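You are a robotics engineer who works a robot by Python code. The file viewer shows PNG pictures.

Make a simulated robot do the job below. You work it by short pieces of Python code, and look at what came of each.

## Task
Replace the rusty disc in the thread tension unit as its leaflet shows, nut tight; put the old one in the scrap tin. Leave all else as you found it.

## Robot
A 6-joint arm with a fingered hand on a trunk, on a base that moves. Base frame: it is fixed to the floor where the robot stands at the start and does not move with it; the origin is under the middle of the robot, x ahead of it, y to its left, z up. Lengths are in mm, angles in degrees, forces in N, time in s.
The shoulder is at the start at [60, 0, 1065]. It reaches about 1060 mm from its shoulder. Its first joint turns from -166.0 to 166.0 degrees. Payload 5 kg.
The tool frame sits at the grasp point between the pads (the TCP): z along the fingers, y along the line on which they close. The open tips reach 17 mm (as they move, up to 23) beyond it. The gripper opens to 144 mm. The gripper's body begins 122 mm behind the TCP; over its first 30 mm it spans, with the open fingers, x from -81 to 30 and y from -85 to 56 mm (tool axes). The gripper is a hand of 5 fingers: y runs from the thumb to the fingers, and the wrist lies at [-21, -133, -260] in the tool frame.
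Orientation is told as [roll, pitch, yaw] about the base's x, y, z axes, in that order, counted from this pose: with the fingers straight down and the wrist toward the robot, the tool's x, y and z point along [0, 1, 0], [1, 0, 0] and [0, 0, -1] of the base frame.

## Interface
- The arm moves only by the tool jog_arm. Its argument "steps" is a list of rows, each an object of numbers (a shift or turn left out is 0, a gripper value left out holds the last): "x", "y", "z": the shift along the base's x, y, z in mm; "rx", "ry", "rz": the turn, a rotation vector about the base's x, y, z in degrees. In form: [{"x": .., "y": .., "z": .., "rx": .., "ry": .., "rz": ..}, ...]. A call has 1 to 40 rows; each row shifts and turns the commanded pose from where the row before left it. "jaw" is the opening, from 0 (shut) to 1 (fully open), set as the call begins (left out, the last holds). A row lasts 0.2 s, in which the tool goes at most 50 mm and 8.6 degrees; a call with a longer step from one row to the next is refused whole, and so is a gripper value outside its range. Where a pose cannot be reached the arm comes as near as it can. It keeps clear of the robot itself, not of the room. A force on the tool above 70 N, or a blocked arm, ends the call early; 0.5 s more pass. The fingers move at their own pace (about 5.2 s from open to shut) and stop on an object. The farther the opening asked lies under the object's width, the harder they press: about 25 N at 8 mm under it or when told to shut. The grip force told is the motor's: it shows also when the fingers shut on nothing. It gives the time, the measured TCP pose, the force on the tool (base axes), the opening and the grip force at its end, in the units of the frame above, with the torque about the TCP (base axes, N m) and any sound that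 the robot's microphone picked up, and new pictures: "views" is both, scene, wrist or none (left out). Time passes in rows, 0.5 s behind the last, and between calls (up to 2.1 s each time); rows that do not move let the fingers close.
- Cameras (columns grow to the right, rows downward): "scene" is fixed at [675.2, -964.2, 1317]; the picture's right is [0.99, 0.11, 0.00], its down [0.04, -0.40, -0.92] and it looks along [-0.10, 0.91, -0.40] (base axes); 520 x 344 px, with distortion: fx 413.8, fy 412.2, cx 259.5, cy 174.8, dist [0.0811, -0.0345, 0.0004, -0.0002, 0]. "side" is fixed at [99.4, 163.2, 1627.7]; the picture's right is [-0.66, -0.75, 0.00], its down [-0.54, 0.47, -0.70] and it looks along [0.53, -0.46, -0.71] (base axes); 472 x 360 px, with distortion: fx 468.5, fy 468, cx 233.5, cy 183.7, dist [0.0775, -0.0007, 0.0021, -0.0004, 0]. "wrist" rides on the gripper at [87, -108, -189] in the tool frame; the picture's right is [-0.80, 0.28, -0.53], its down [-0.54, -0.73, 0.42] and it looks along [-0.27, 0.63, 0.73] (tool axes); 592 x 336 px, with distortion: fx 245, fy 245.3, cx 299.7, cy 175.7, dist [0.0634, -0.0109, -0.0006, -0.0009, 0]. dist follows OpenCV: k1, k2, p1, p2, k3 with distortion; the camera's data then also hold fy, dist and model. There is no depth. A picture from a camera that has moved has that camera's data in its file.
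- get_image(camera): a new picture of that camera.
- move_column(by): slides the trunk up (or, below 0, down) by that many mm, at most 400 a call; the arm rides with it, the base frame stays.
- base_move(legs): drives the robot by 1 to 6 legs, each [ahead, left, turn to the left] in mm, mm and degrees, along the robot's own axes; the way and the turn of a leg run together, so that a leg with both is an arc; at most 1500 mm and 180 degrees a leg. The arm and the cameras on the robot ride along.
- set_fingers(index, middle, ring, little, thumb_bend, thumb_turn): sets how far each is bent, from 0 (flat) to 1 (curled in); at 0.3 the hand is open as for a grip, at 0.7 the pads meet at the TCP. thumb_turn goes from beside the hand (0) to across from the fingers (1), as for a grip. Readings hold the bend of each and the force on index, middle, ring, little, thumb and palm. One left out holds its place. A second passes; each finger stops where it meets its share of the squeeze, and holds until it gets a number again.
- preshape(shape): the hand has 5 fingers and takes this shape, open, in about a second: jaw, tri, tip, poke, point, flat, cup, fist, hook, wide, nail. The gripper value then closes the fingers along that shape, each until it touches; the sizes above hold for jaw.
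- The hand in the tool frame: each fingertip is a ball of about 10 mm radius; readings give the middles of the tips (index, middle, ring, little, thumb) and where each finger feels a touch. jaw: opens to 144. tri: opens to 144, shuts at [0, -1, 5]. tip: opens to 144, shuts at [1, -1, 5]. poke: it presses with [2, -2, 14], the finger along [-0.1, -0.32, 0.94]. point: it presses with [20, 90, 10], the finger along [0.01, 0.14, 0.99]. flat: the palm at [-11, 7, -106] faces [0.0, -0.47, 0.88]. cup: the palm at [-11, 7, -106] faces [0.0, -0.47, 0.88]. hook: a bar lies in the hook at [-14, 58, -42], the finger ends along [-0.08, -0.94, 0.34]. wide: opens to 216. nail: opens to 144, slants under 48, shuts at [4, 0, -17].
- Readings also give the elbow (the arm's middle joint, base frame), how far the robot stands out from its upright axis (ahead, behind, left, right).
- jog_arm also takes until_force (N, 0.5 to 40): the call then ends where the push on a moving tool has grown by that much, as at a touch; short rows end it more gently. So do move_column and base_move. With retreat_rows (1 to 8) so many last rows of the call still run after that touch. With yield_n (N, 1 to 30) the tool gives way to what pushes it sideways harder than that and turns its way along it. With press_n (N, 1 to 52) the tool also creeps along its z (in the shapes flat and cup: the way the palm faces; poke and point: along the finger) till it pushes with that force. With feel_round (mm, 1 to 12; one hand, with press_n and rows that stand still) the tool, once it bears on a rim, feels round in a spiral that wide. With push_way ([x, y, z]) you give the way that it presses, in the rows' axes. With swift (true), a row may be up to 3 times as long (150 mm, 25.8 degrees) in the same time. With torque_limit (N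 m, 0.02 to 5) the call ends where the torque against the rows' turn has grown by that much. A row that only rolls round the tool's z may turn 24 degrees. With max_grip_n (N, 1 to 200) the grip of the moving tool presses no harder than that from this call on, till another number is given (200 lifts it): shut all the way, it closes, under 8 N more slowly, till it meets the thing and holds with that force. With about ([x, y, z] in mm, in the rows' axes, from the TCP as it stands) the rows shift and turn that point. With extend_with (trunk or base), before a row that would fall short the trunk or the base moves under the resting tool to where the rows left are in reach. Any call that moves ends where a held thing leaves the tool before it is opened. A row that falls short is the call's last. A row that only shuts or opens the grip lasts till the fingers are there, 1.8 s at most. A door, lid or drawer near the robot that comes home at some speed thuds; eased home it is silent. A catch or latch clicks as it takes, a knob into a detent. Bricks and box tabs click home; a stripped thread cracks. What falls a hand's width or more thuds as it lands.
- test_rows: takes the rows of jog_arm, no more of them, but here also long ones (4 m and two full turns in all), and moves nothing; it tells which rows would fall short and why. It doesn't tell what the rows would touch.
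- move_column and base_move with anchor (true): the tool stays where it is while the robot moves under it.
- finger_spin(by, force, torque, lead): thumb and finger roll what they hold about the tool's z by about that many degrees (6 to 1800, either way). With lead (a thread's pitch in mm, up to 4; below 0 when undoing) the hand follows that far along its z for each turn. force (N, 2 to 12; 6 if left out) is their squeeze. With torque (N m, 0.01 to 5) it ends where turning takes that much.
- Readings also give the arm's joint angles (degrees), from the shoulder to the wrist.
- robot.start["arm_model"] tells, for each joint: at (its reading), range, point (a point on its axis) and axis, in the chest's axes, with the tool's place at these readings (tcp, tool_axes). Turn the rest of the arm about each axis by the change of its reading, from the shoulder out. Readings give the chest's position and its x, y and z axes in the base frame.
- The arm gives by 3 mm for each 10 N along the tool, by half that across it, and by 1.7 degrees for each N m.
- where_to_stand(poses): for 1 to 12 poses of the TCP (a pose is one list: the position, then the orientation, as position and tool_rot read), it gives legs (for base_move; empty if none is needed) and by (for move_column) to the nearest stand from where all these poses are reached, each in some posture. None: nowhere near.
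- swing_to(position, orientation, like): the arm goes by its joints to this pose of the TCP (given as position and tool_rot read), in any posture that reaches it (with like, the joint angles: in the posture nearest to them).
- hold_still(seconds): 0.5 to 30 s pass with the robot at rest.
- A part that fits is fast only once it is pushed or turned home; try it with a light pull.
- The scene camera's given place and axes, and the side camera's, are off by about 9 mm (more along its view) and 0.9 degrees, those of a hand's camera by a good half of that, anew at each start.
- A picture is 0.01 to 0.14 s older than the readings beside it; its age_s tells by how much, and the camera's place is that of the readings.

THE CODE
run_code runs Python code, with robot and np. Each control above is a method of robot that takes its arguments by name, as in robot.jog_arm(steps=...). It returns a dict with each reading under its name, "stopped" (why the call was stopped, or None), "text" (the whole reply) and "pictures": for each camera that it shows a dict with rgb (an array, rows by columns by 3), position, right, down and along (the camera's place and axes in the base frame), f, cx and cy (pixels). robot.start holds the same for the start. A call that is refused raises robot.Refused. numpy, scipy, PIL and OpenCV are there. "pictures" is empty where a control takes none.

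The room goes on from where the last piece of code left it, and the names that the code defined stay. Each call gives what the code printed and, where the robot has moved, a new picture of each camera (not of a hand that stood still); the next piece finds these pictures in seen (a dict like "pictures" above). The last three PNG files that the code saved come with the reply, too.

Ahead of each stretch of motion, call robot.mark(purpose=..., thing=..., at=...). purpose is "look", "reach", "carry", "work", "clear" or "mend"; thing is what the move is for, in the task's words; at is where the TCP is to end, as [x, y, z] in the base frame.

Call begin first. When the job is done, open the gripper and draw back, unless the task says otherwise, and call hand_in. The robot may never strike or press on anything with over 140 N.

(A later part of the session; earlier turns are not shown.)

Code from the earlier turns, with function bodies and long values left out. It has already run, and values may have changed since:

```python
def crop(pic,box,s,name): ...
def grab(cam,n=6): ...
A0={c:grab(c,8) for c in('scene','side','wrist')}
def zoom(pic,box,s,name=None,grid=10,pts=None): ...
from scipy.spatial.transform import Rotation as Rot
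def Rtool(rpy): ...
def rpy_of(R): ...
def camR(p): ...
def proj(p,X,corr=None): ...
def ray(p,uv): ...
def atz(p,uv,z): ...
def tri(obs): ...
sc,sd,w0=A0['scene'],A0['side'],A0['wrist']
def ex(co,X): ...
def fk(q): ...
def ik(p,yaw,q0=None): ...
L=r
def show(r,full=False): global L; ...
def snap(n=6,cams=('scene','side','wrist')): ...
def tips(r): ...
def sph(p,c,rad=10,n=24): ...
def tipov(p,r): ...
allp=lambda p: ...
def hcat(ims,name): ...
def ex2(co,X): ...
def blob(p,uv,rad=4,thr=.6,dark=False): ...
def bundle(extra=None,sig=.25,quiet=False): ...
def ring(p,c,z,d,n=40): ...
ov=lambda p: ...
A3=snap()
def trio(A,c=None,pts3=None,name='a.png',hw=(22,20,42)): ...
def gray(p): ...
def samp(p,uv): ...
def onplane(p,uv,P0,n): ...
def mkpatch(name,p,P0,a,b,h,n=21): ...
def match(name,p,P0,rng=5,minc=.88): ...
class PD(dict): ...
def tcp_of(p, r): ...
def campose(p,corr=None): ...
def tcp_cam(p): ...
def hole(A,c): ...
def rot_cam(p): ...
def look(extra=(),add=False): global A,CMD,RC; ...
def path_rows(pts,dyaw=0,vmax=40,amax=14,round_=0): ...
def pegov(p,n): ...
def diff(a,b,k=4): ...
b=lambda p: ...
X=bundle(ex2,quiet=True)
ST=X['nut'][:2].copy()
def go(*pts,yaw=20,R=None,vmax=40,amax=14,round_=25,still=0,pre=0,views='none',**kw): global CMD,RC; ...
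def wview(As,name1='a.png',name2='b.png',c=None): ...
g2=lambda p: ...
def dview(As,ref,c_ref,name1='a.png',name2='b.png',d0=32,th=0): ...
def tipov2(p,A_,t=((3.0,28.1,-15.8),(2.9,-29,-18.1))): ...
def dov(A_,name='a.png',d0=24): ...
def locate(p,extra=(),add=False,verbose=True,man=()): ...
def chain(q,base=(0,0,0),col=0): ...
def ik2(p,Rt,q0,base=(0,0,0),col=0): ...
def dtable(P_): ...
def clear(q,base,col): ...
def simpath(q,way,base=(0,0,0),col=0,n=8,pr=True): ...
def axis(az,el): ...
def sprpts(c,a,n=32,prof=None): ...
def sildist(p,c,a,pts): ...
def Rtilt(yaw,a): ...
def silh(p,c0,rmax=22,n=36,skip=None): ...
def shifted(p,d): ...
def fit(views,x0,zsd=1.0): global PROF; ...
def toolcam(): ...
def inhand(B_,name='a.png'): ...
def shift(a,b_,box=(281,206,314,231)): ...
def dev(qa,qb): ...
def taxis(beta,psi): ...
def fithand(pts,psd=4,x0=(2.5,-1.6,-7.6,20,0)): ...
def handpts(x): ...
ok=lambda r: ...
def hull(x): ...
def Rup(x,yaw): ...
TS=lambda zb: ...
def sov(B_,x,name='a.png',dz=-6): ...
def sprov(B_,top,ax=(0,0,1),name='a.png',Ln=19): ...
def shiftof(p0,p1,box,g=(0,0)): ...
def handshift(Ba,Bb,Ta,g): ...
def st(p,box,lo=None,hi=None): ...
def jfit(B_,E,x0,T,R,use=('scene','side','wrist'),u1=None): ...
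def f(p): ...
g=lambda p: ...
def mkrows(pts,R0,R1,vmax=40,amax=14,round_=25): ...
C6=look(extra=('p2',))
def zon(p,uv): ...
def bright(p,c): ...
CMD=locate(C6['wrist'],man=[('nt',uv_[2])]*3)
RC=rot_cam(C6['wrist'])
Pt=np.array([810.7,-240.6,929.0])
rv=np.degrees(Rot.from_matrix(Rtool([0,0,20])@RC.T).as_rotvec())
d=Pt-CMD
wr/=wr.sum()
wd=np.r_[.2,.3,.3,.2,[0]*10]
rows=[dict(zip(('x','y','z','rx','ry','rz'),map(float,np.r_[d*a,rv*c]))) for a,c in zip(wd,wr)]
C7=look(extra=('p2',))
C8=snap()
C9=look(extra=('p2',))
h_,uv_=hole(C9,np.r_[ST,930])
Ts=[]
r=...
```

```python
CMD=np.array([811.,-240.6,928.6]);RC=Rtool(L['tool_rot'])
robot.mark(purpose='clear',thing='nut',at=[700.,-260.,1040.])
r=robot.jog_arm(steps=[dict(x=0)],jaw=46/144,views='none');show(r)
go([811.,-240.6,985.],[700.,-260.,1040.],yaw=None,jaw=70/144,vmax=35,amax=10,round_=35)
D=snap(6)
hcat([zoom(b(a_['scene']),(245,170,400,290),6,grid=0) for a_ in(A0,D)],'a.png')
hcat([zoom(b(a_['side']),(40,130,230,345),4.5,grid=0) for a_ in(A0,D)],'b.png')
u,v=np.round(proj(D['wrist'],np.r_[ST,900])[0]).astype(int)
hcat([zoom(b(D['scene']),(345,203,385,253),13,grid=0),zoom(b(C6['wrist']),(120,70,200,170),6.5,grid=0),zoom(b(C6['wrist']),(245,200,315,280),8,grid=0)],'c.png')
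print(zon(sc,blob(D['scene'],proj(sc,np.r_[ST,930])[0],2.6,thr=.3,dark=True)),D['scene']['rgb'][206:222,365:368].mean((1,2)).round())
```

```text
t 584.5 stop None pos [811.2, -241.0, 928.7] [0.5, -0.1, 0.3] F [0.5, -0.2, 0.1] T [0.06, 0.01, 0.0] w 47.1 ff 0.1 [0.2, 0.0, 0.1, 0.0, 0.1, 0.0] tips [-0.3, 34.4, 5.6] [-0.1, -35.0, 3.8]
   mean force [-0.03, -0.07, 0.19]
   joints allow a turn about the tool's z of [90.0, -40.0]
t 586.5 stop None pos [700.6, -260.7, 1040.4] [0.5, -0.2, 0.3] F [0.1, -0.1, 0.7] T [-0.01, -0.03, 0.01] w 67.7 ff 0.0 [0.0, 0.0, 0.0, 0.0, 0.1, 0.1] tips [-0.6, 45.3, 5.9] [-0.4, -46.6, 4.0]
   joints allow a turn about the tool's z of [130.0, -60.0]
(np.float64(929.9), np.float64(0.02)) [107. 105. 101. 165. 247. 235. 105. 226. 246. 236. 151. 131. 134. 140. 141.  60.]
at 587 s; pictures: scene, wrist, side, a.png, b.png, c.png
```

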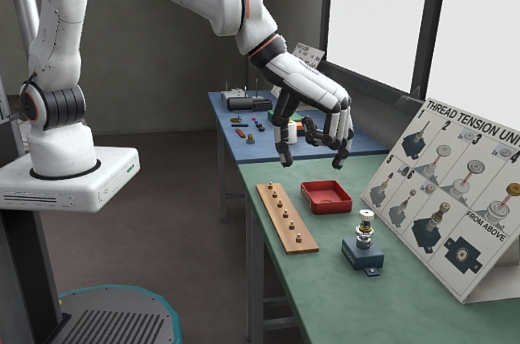

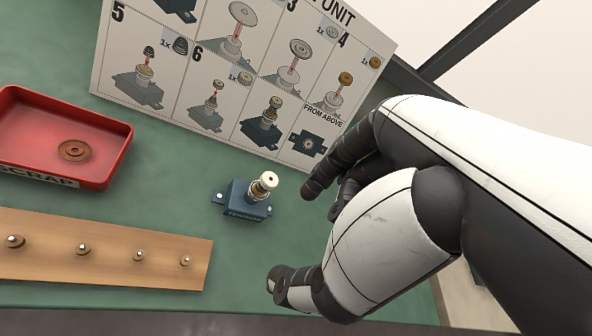

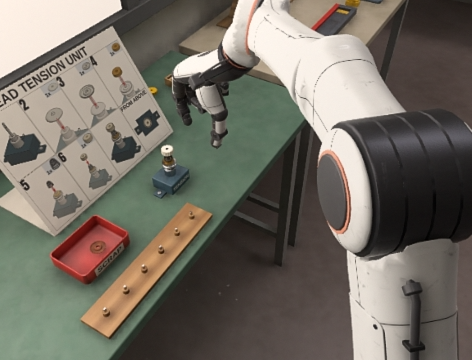

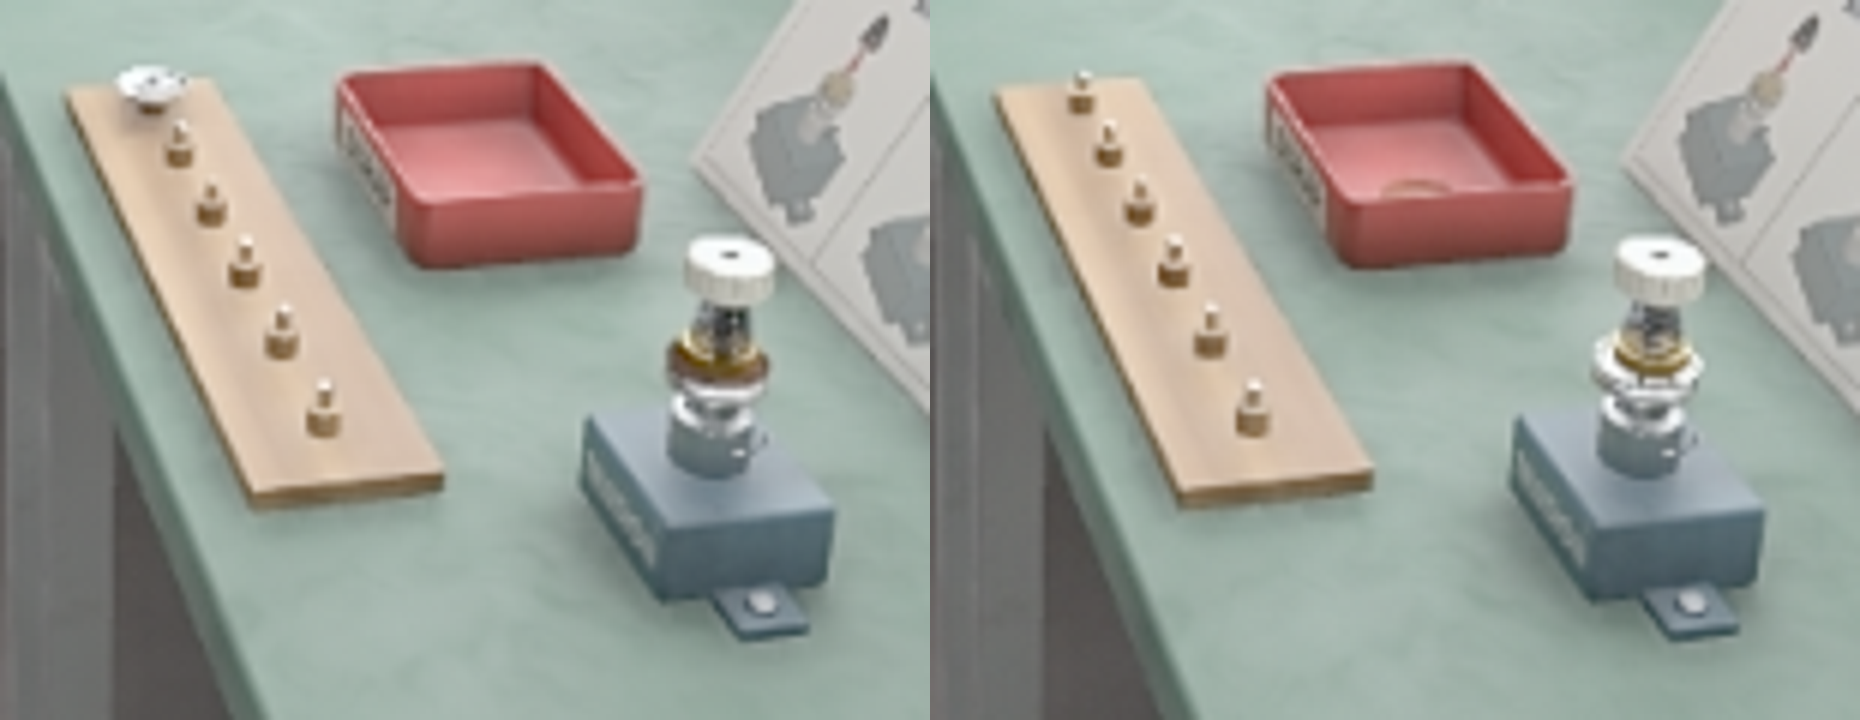

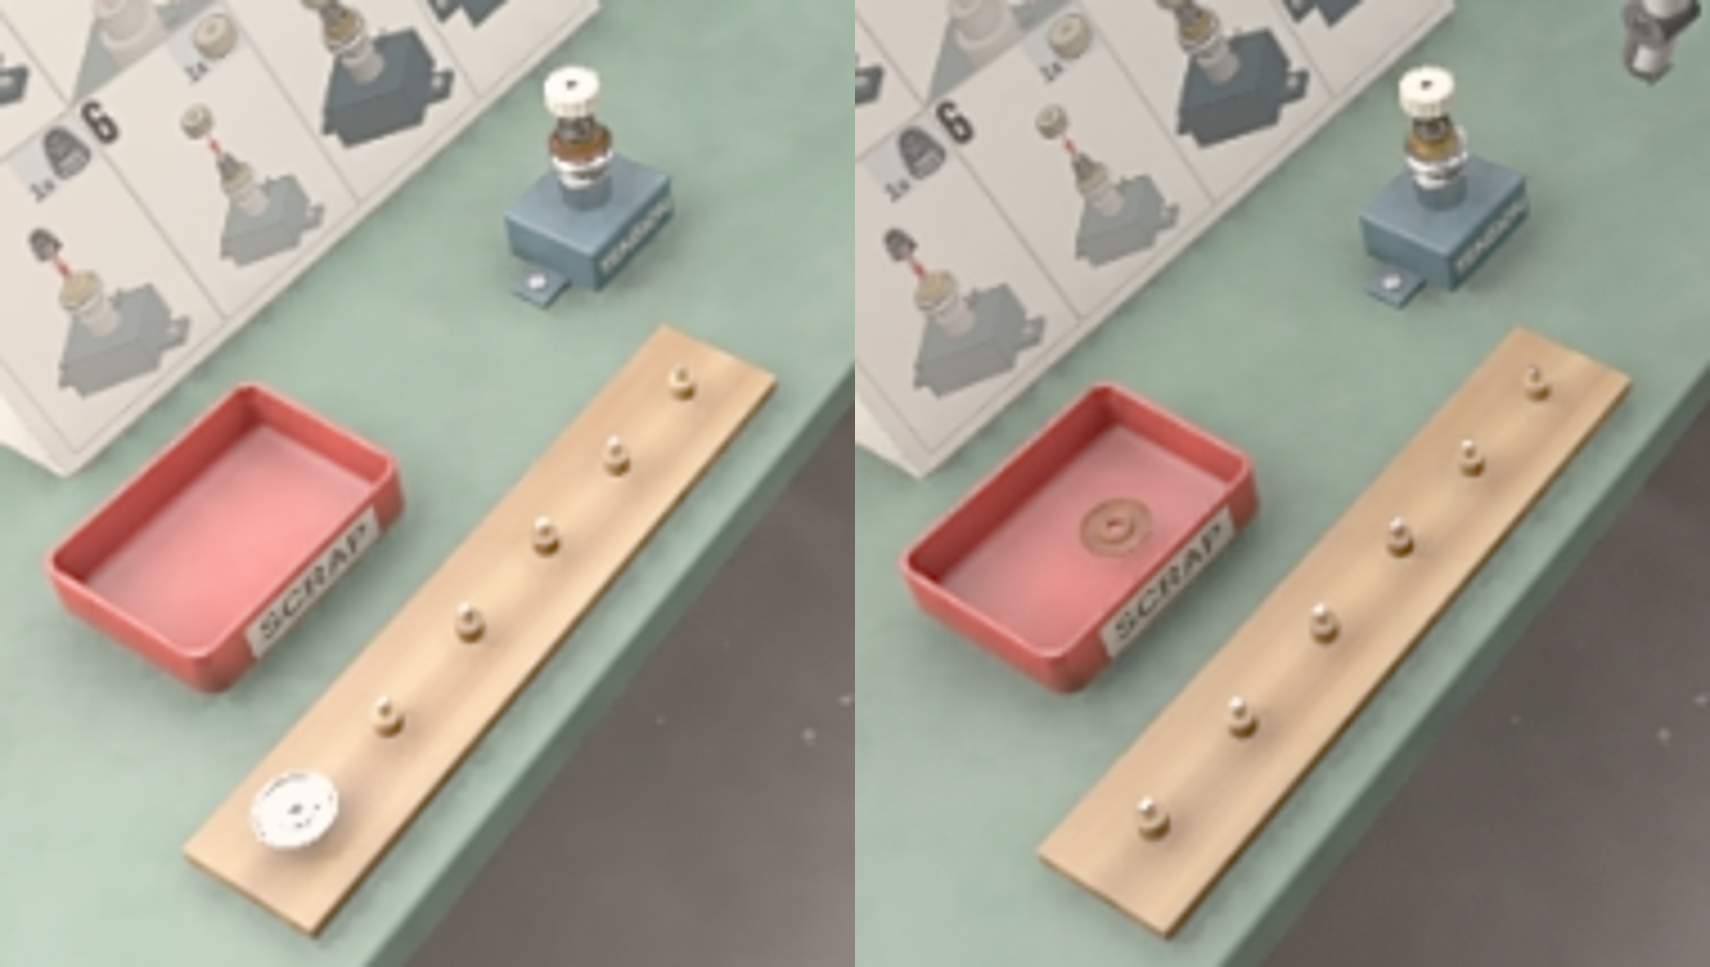

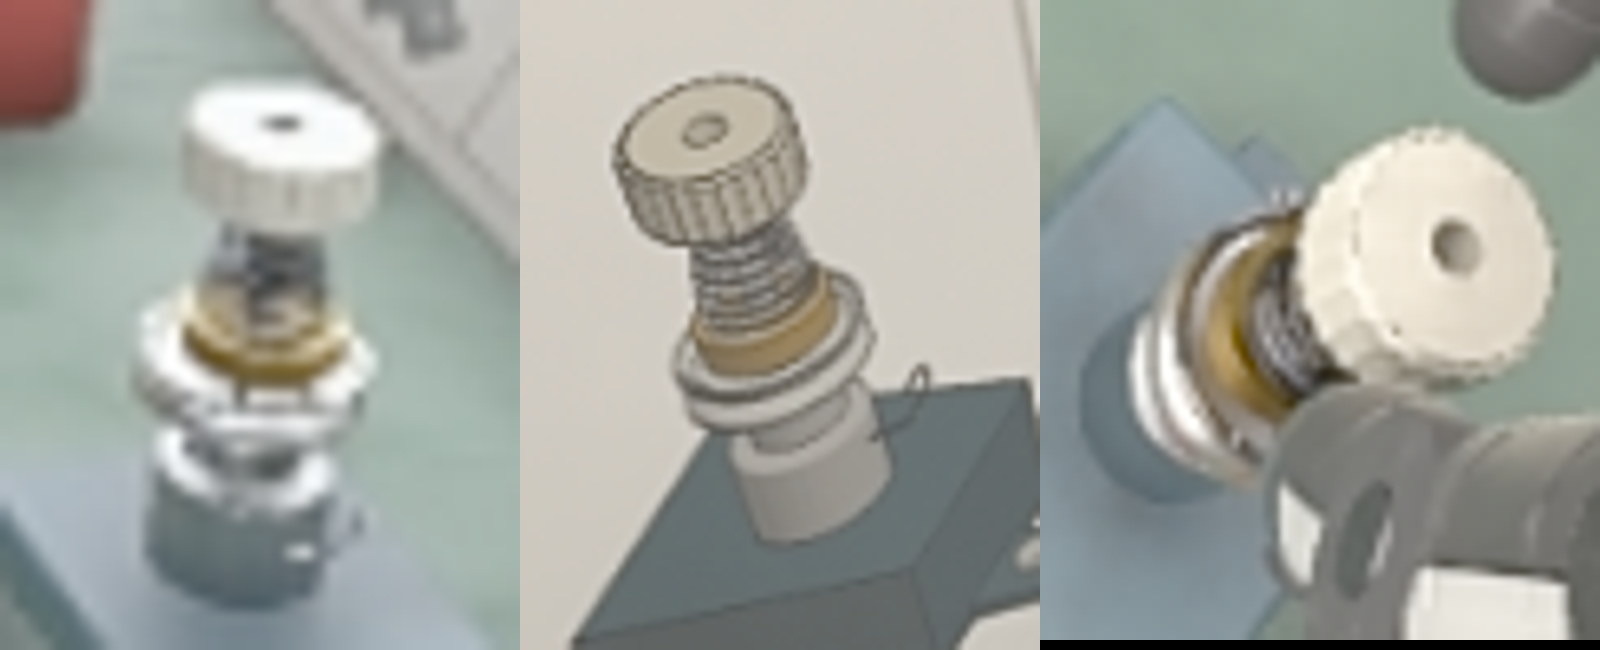

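Request:
hand_in()

```text
Handed in.
```

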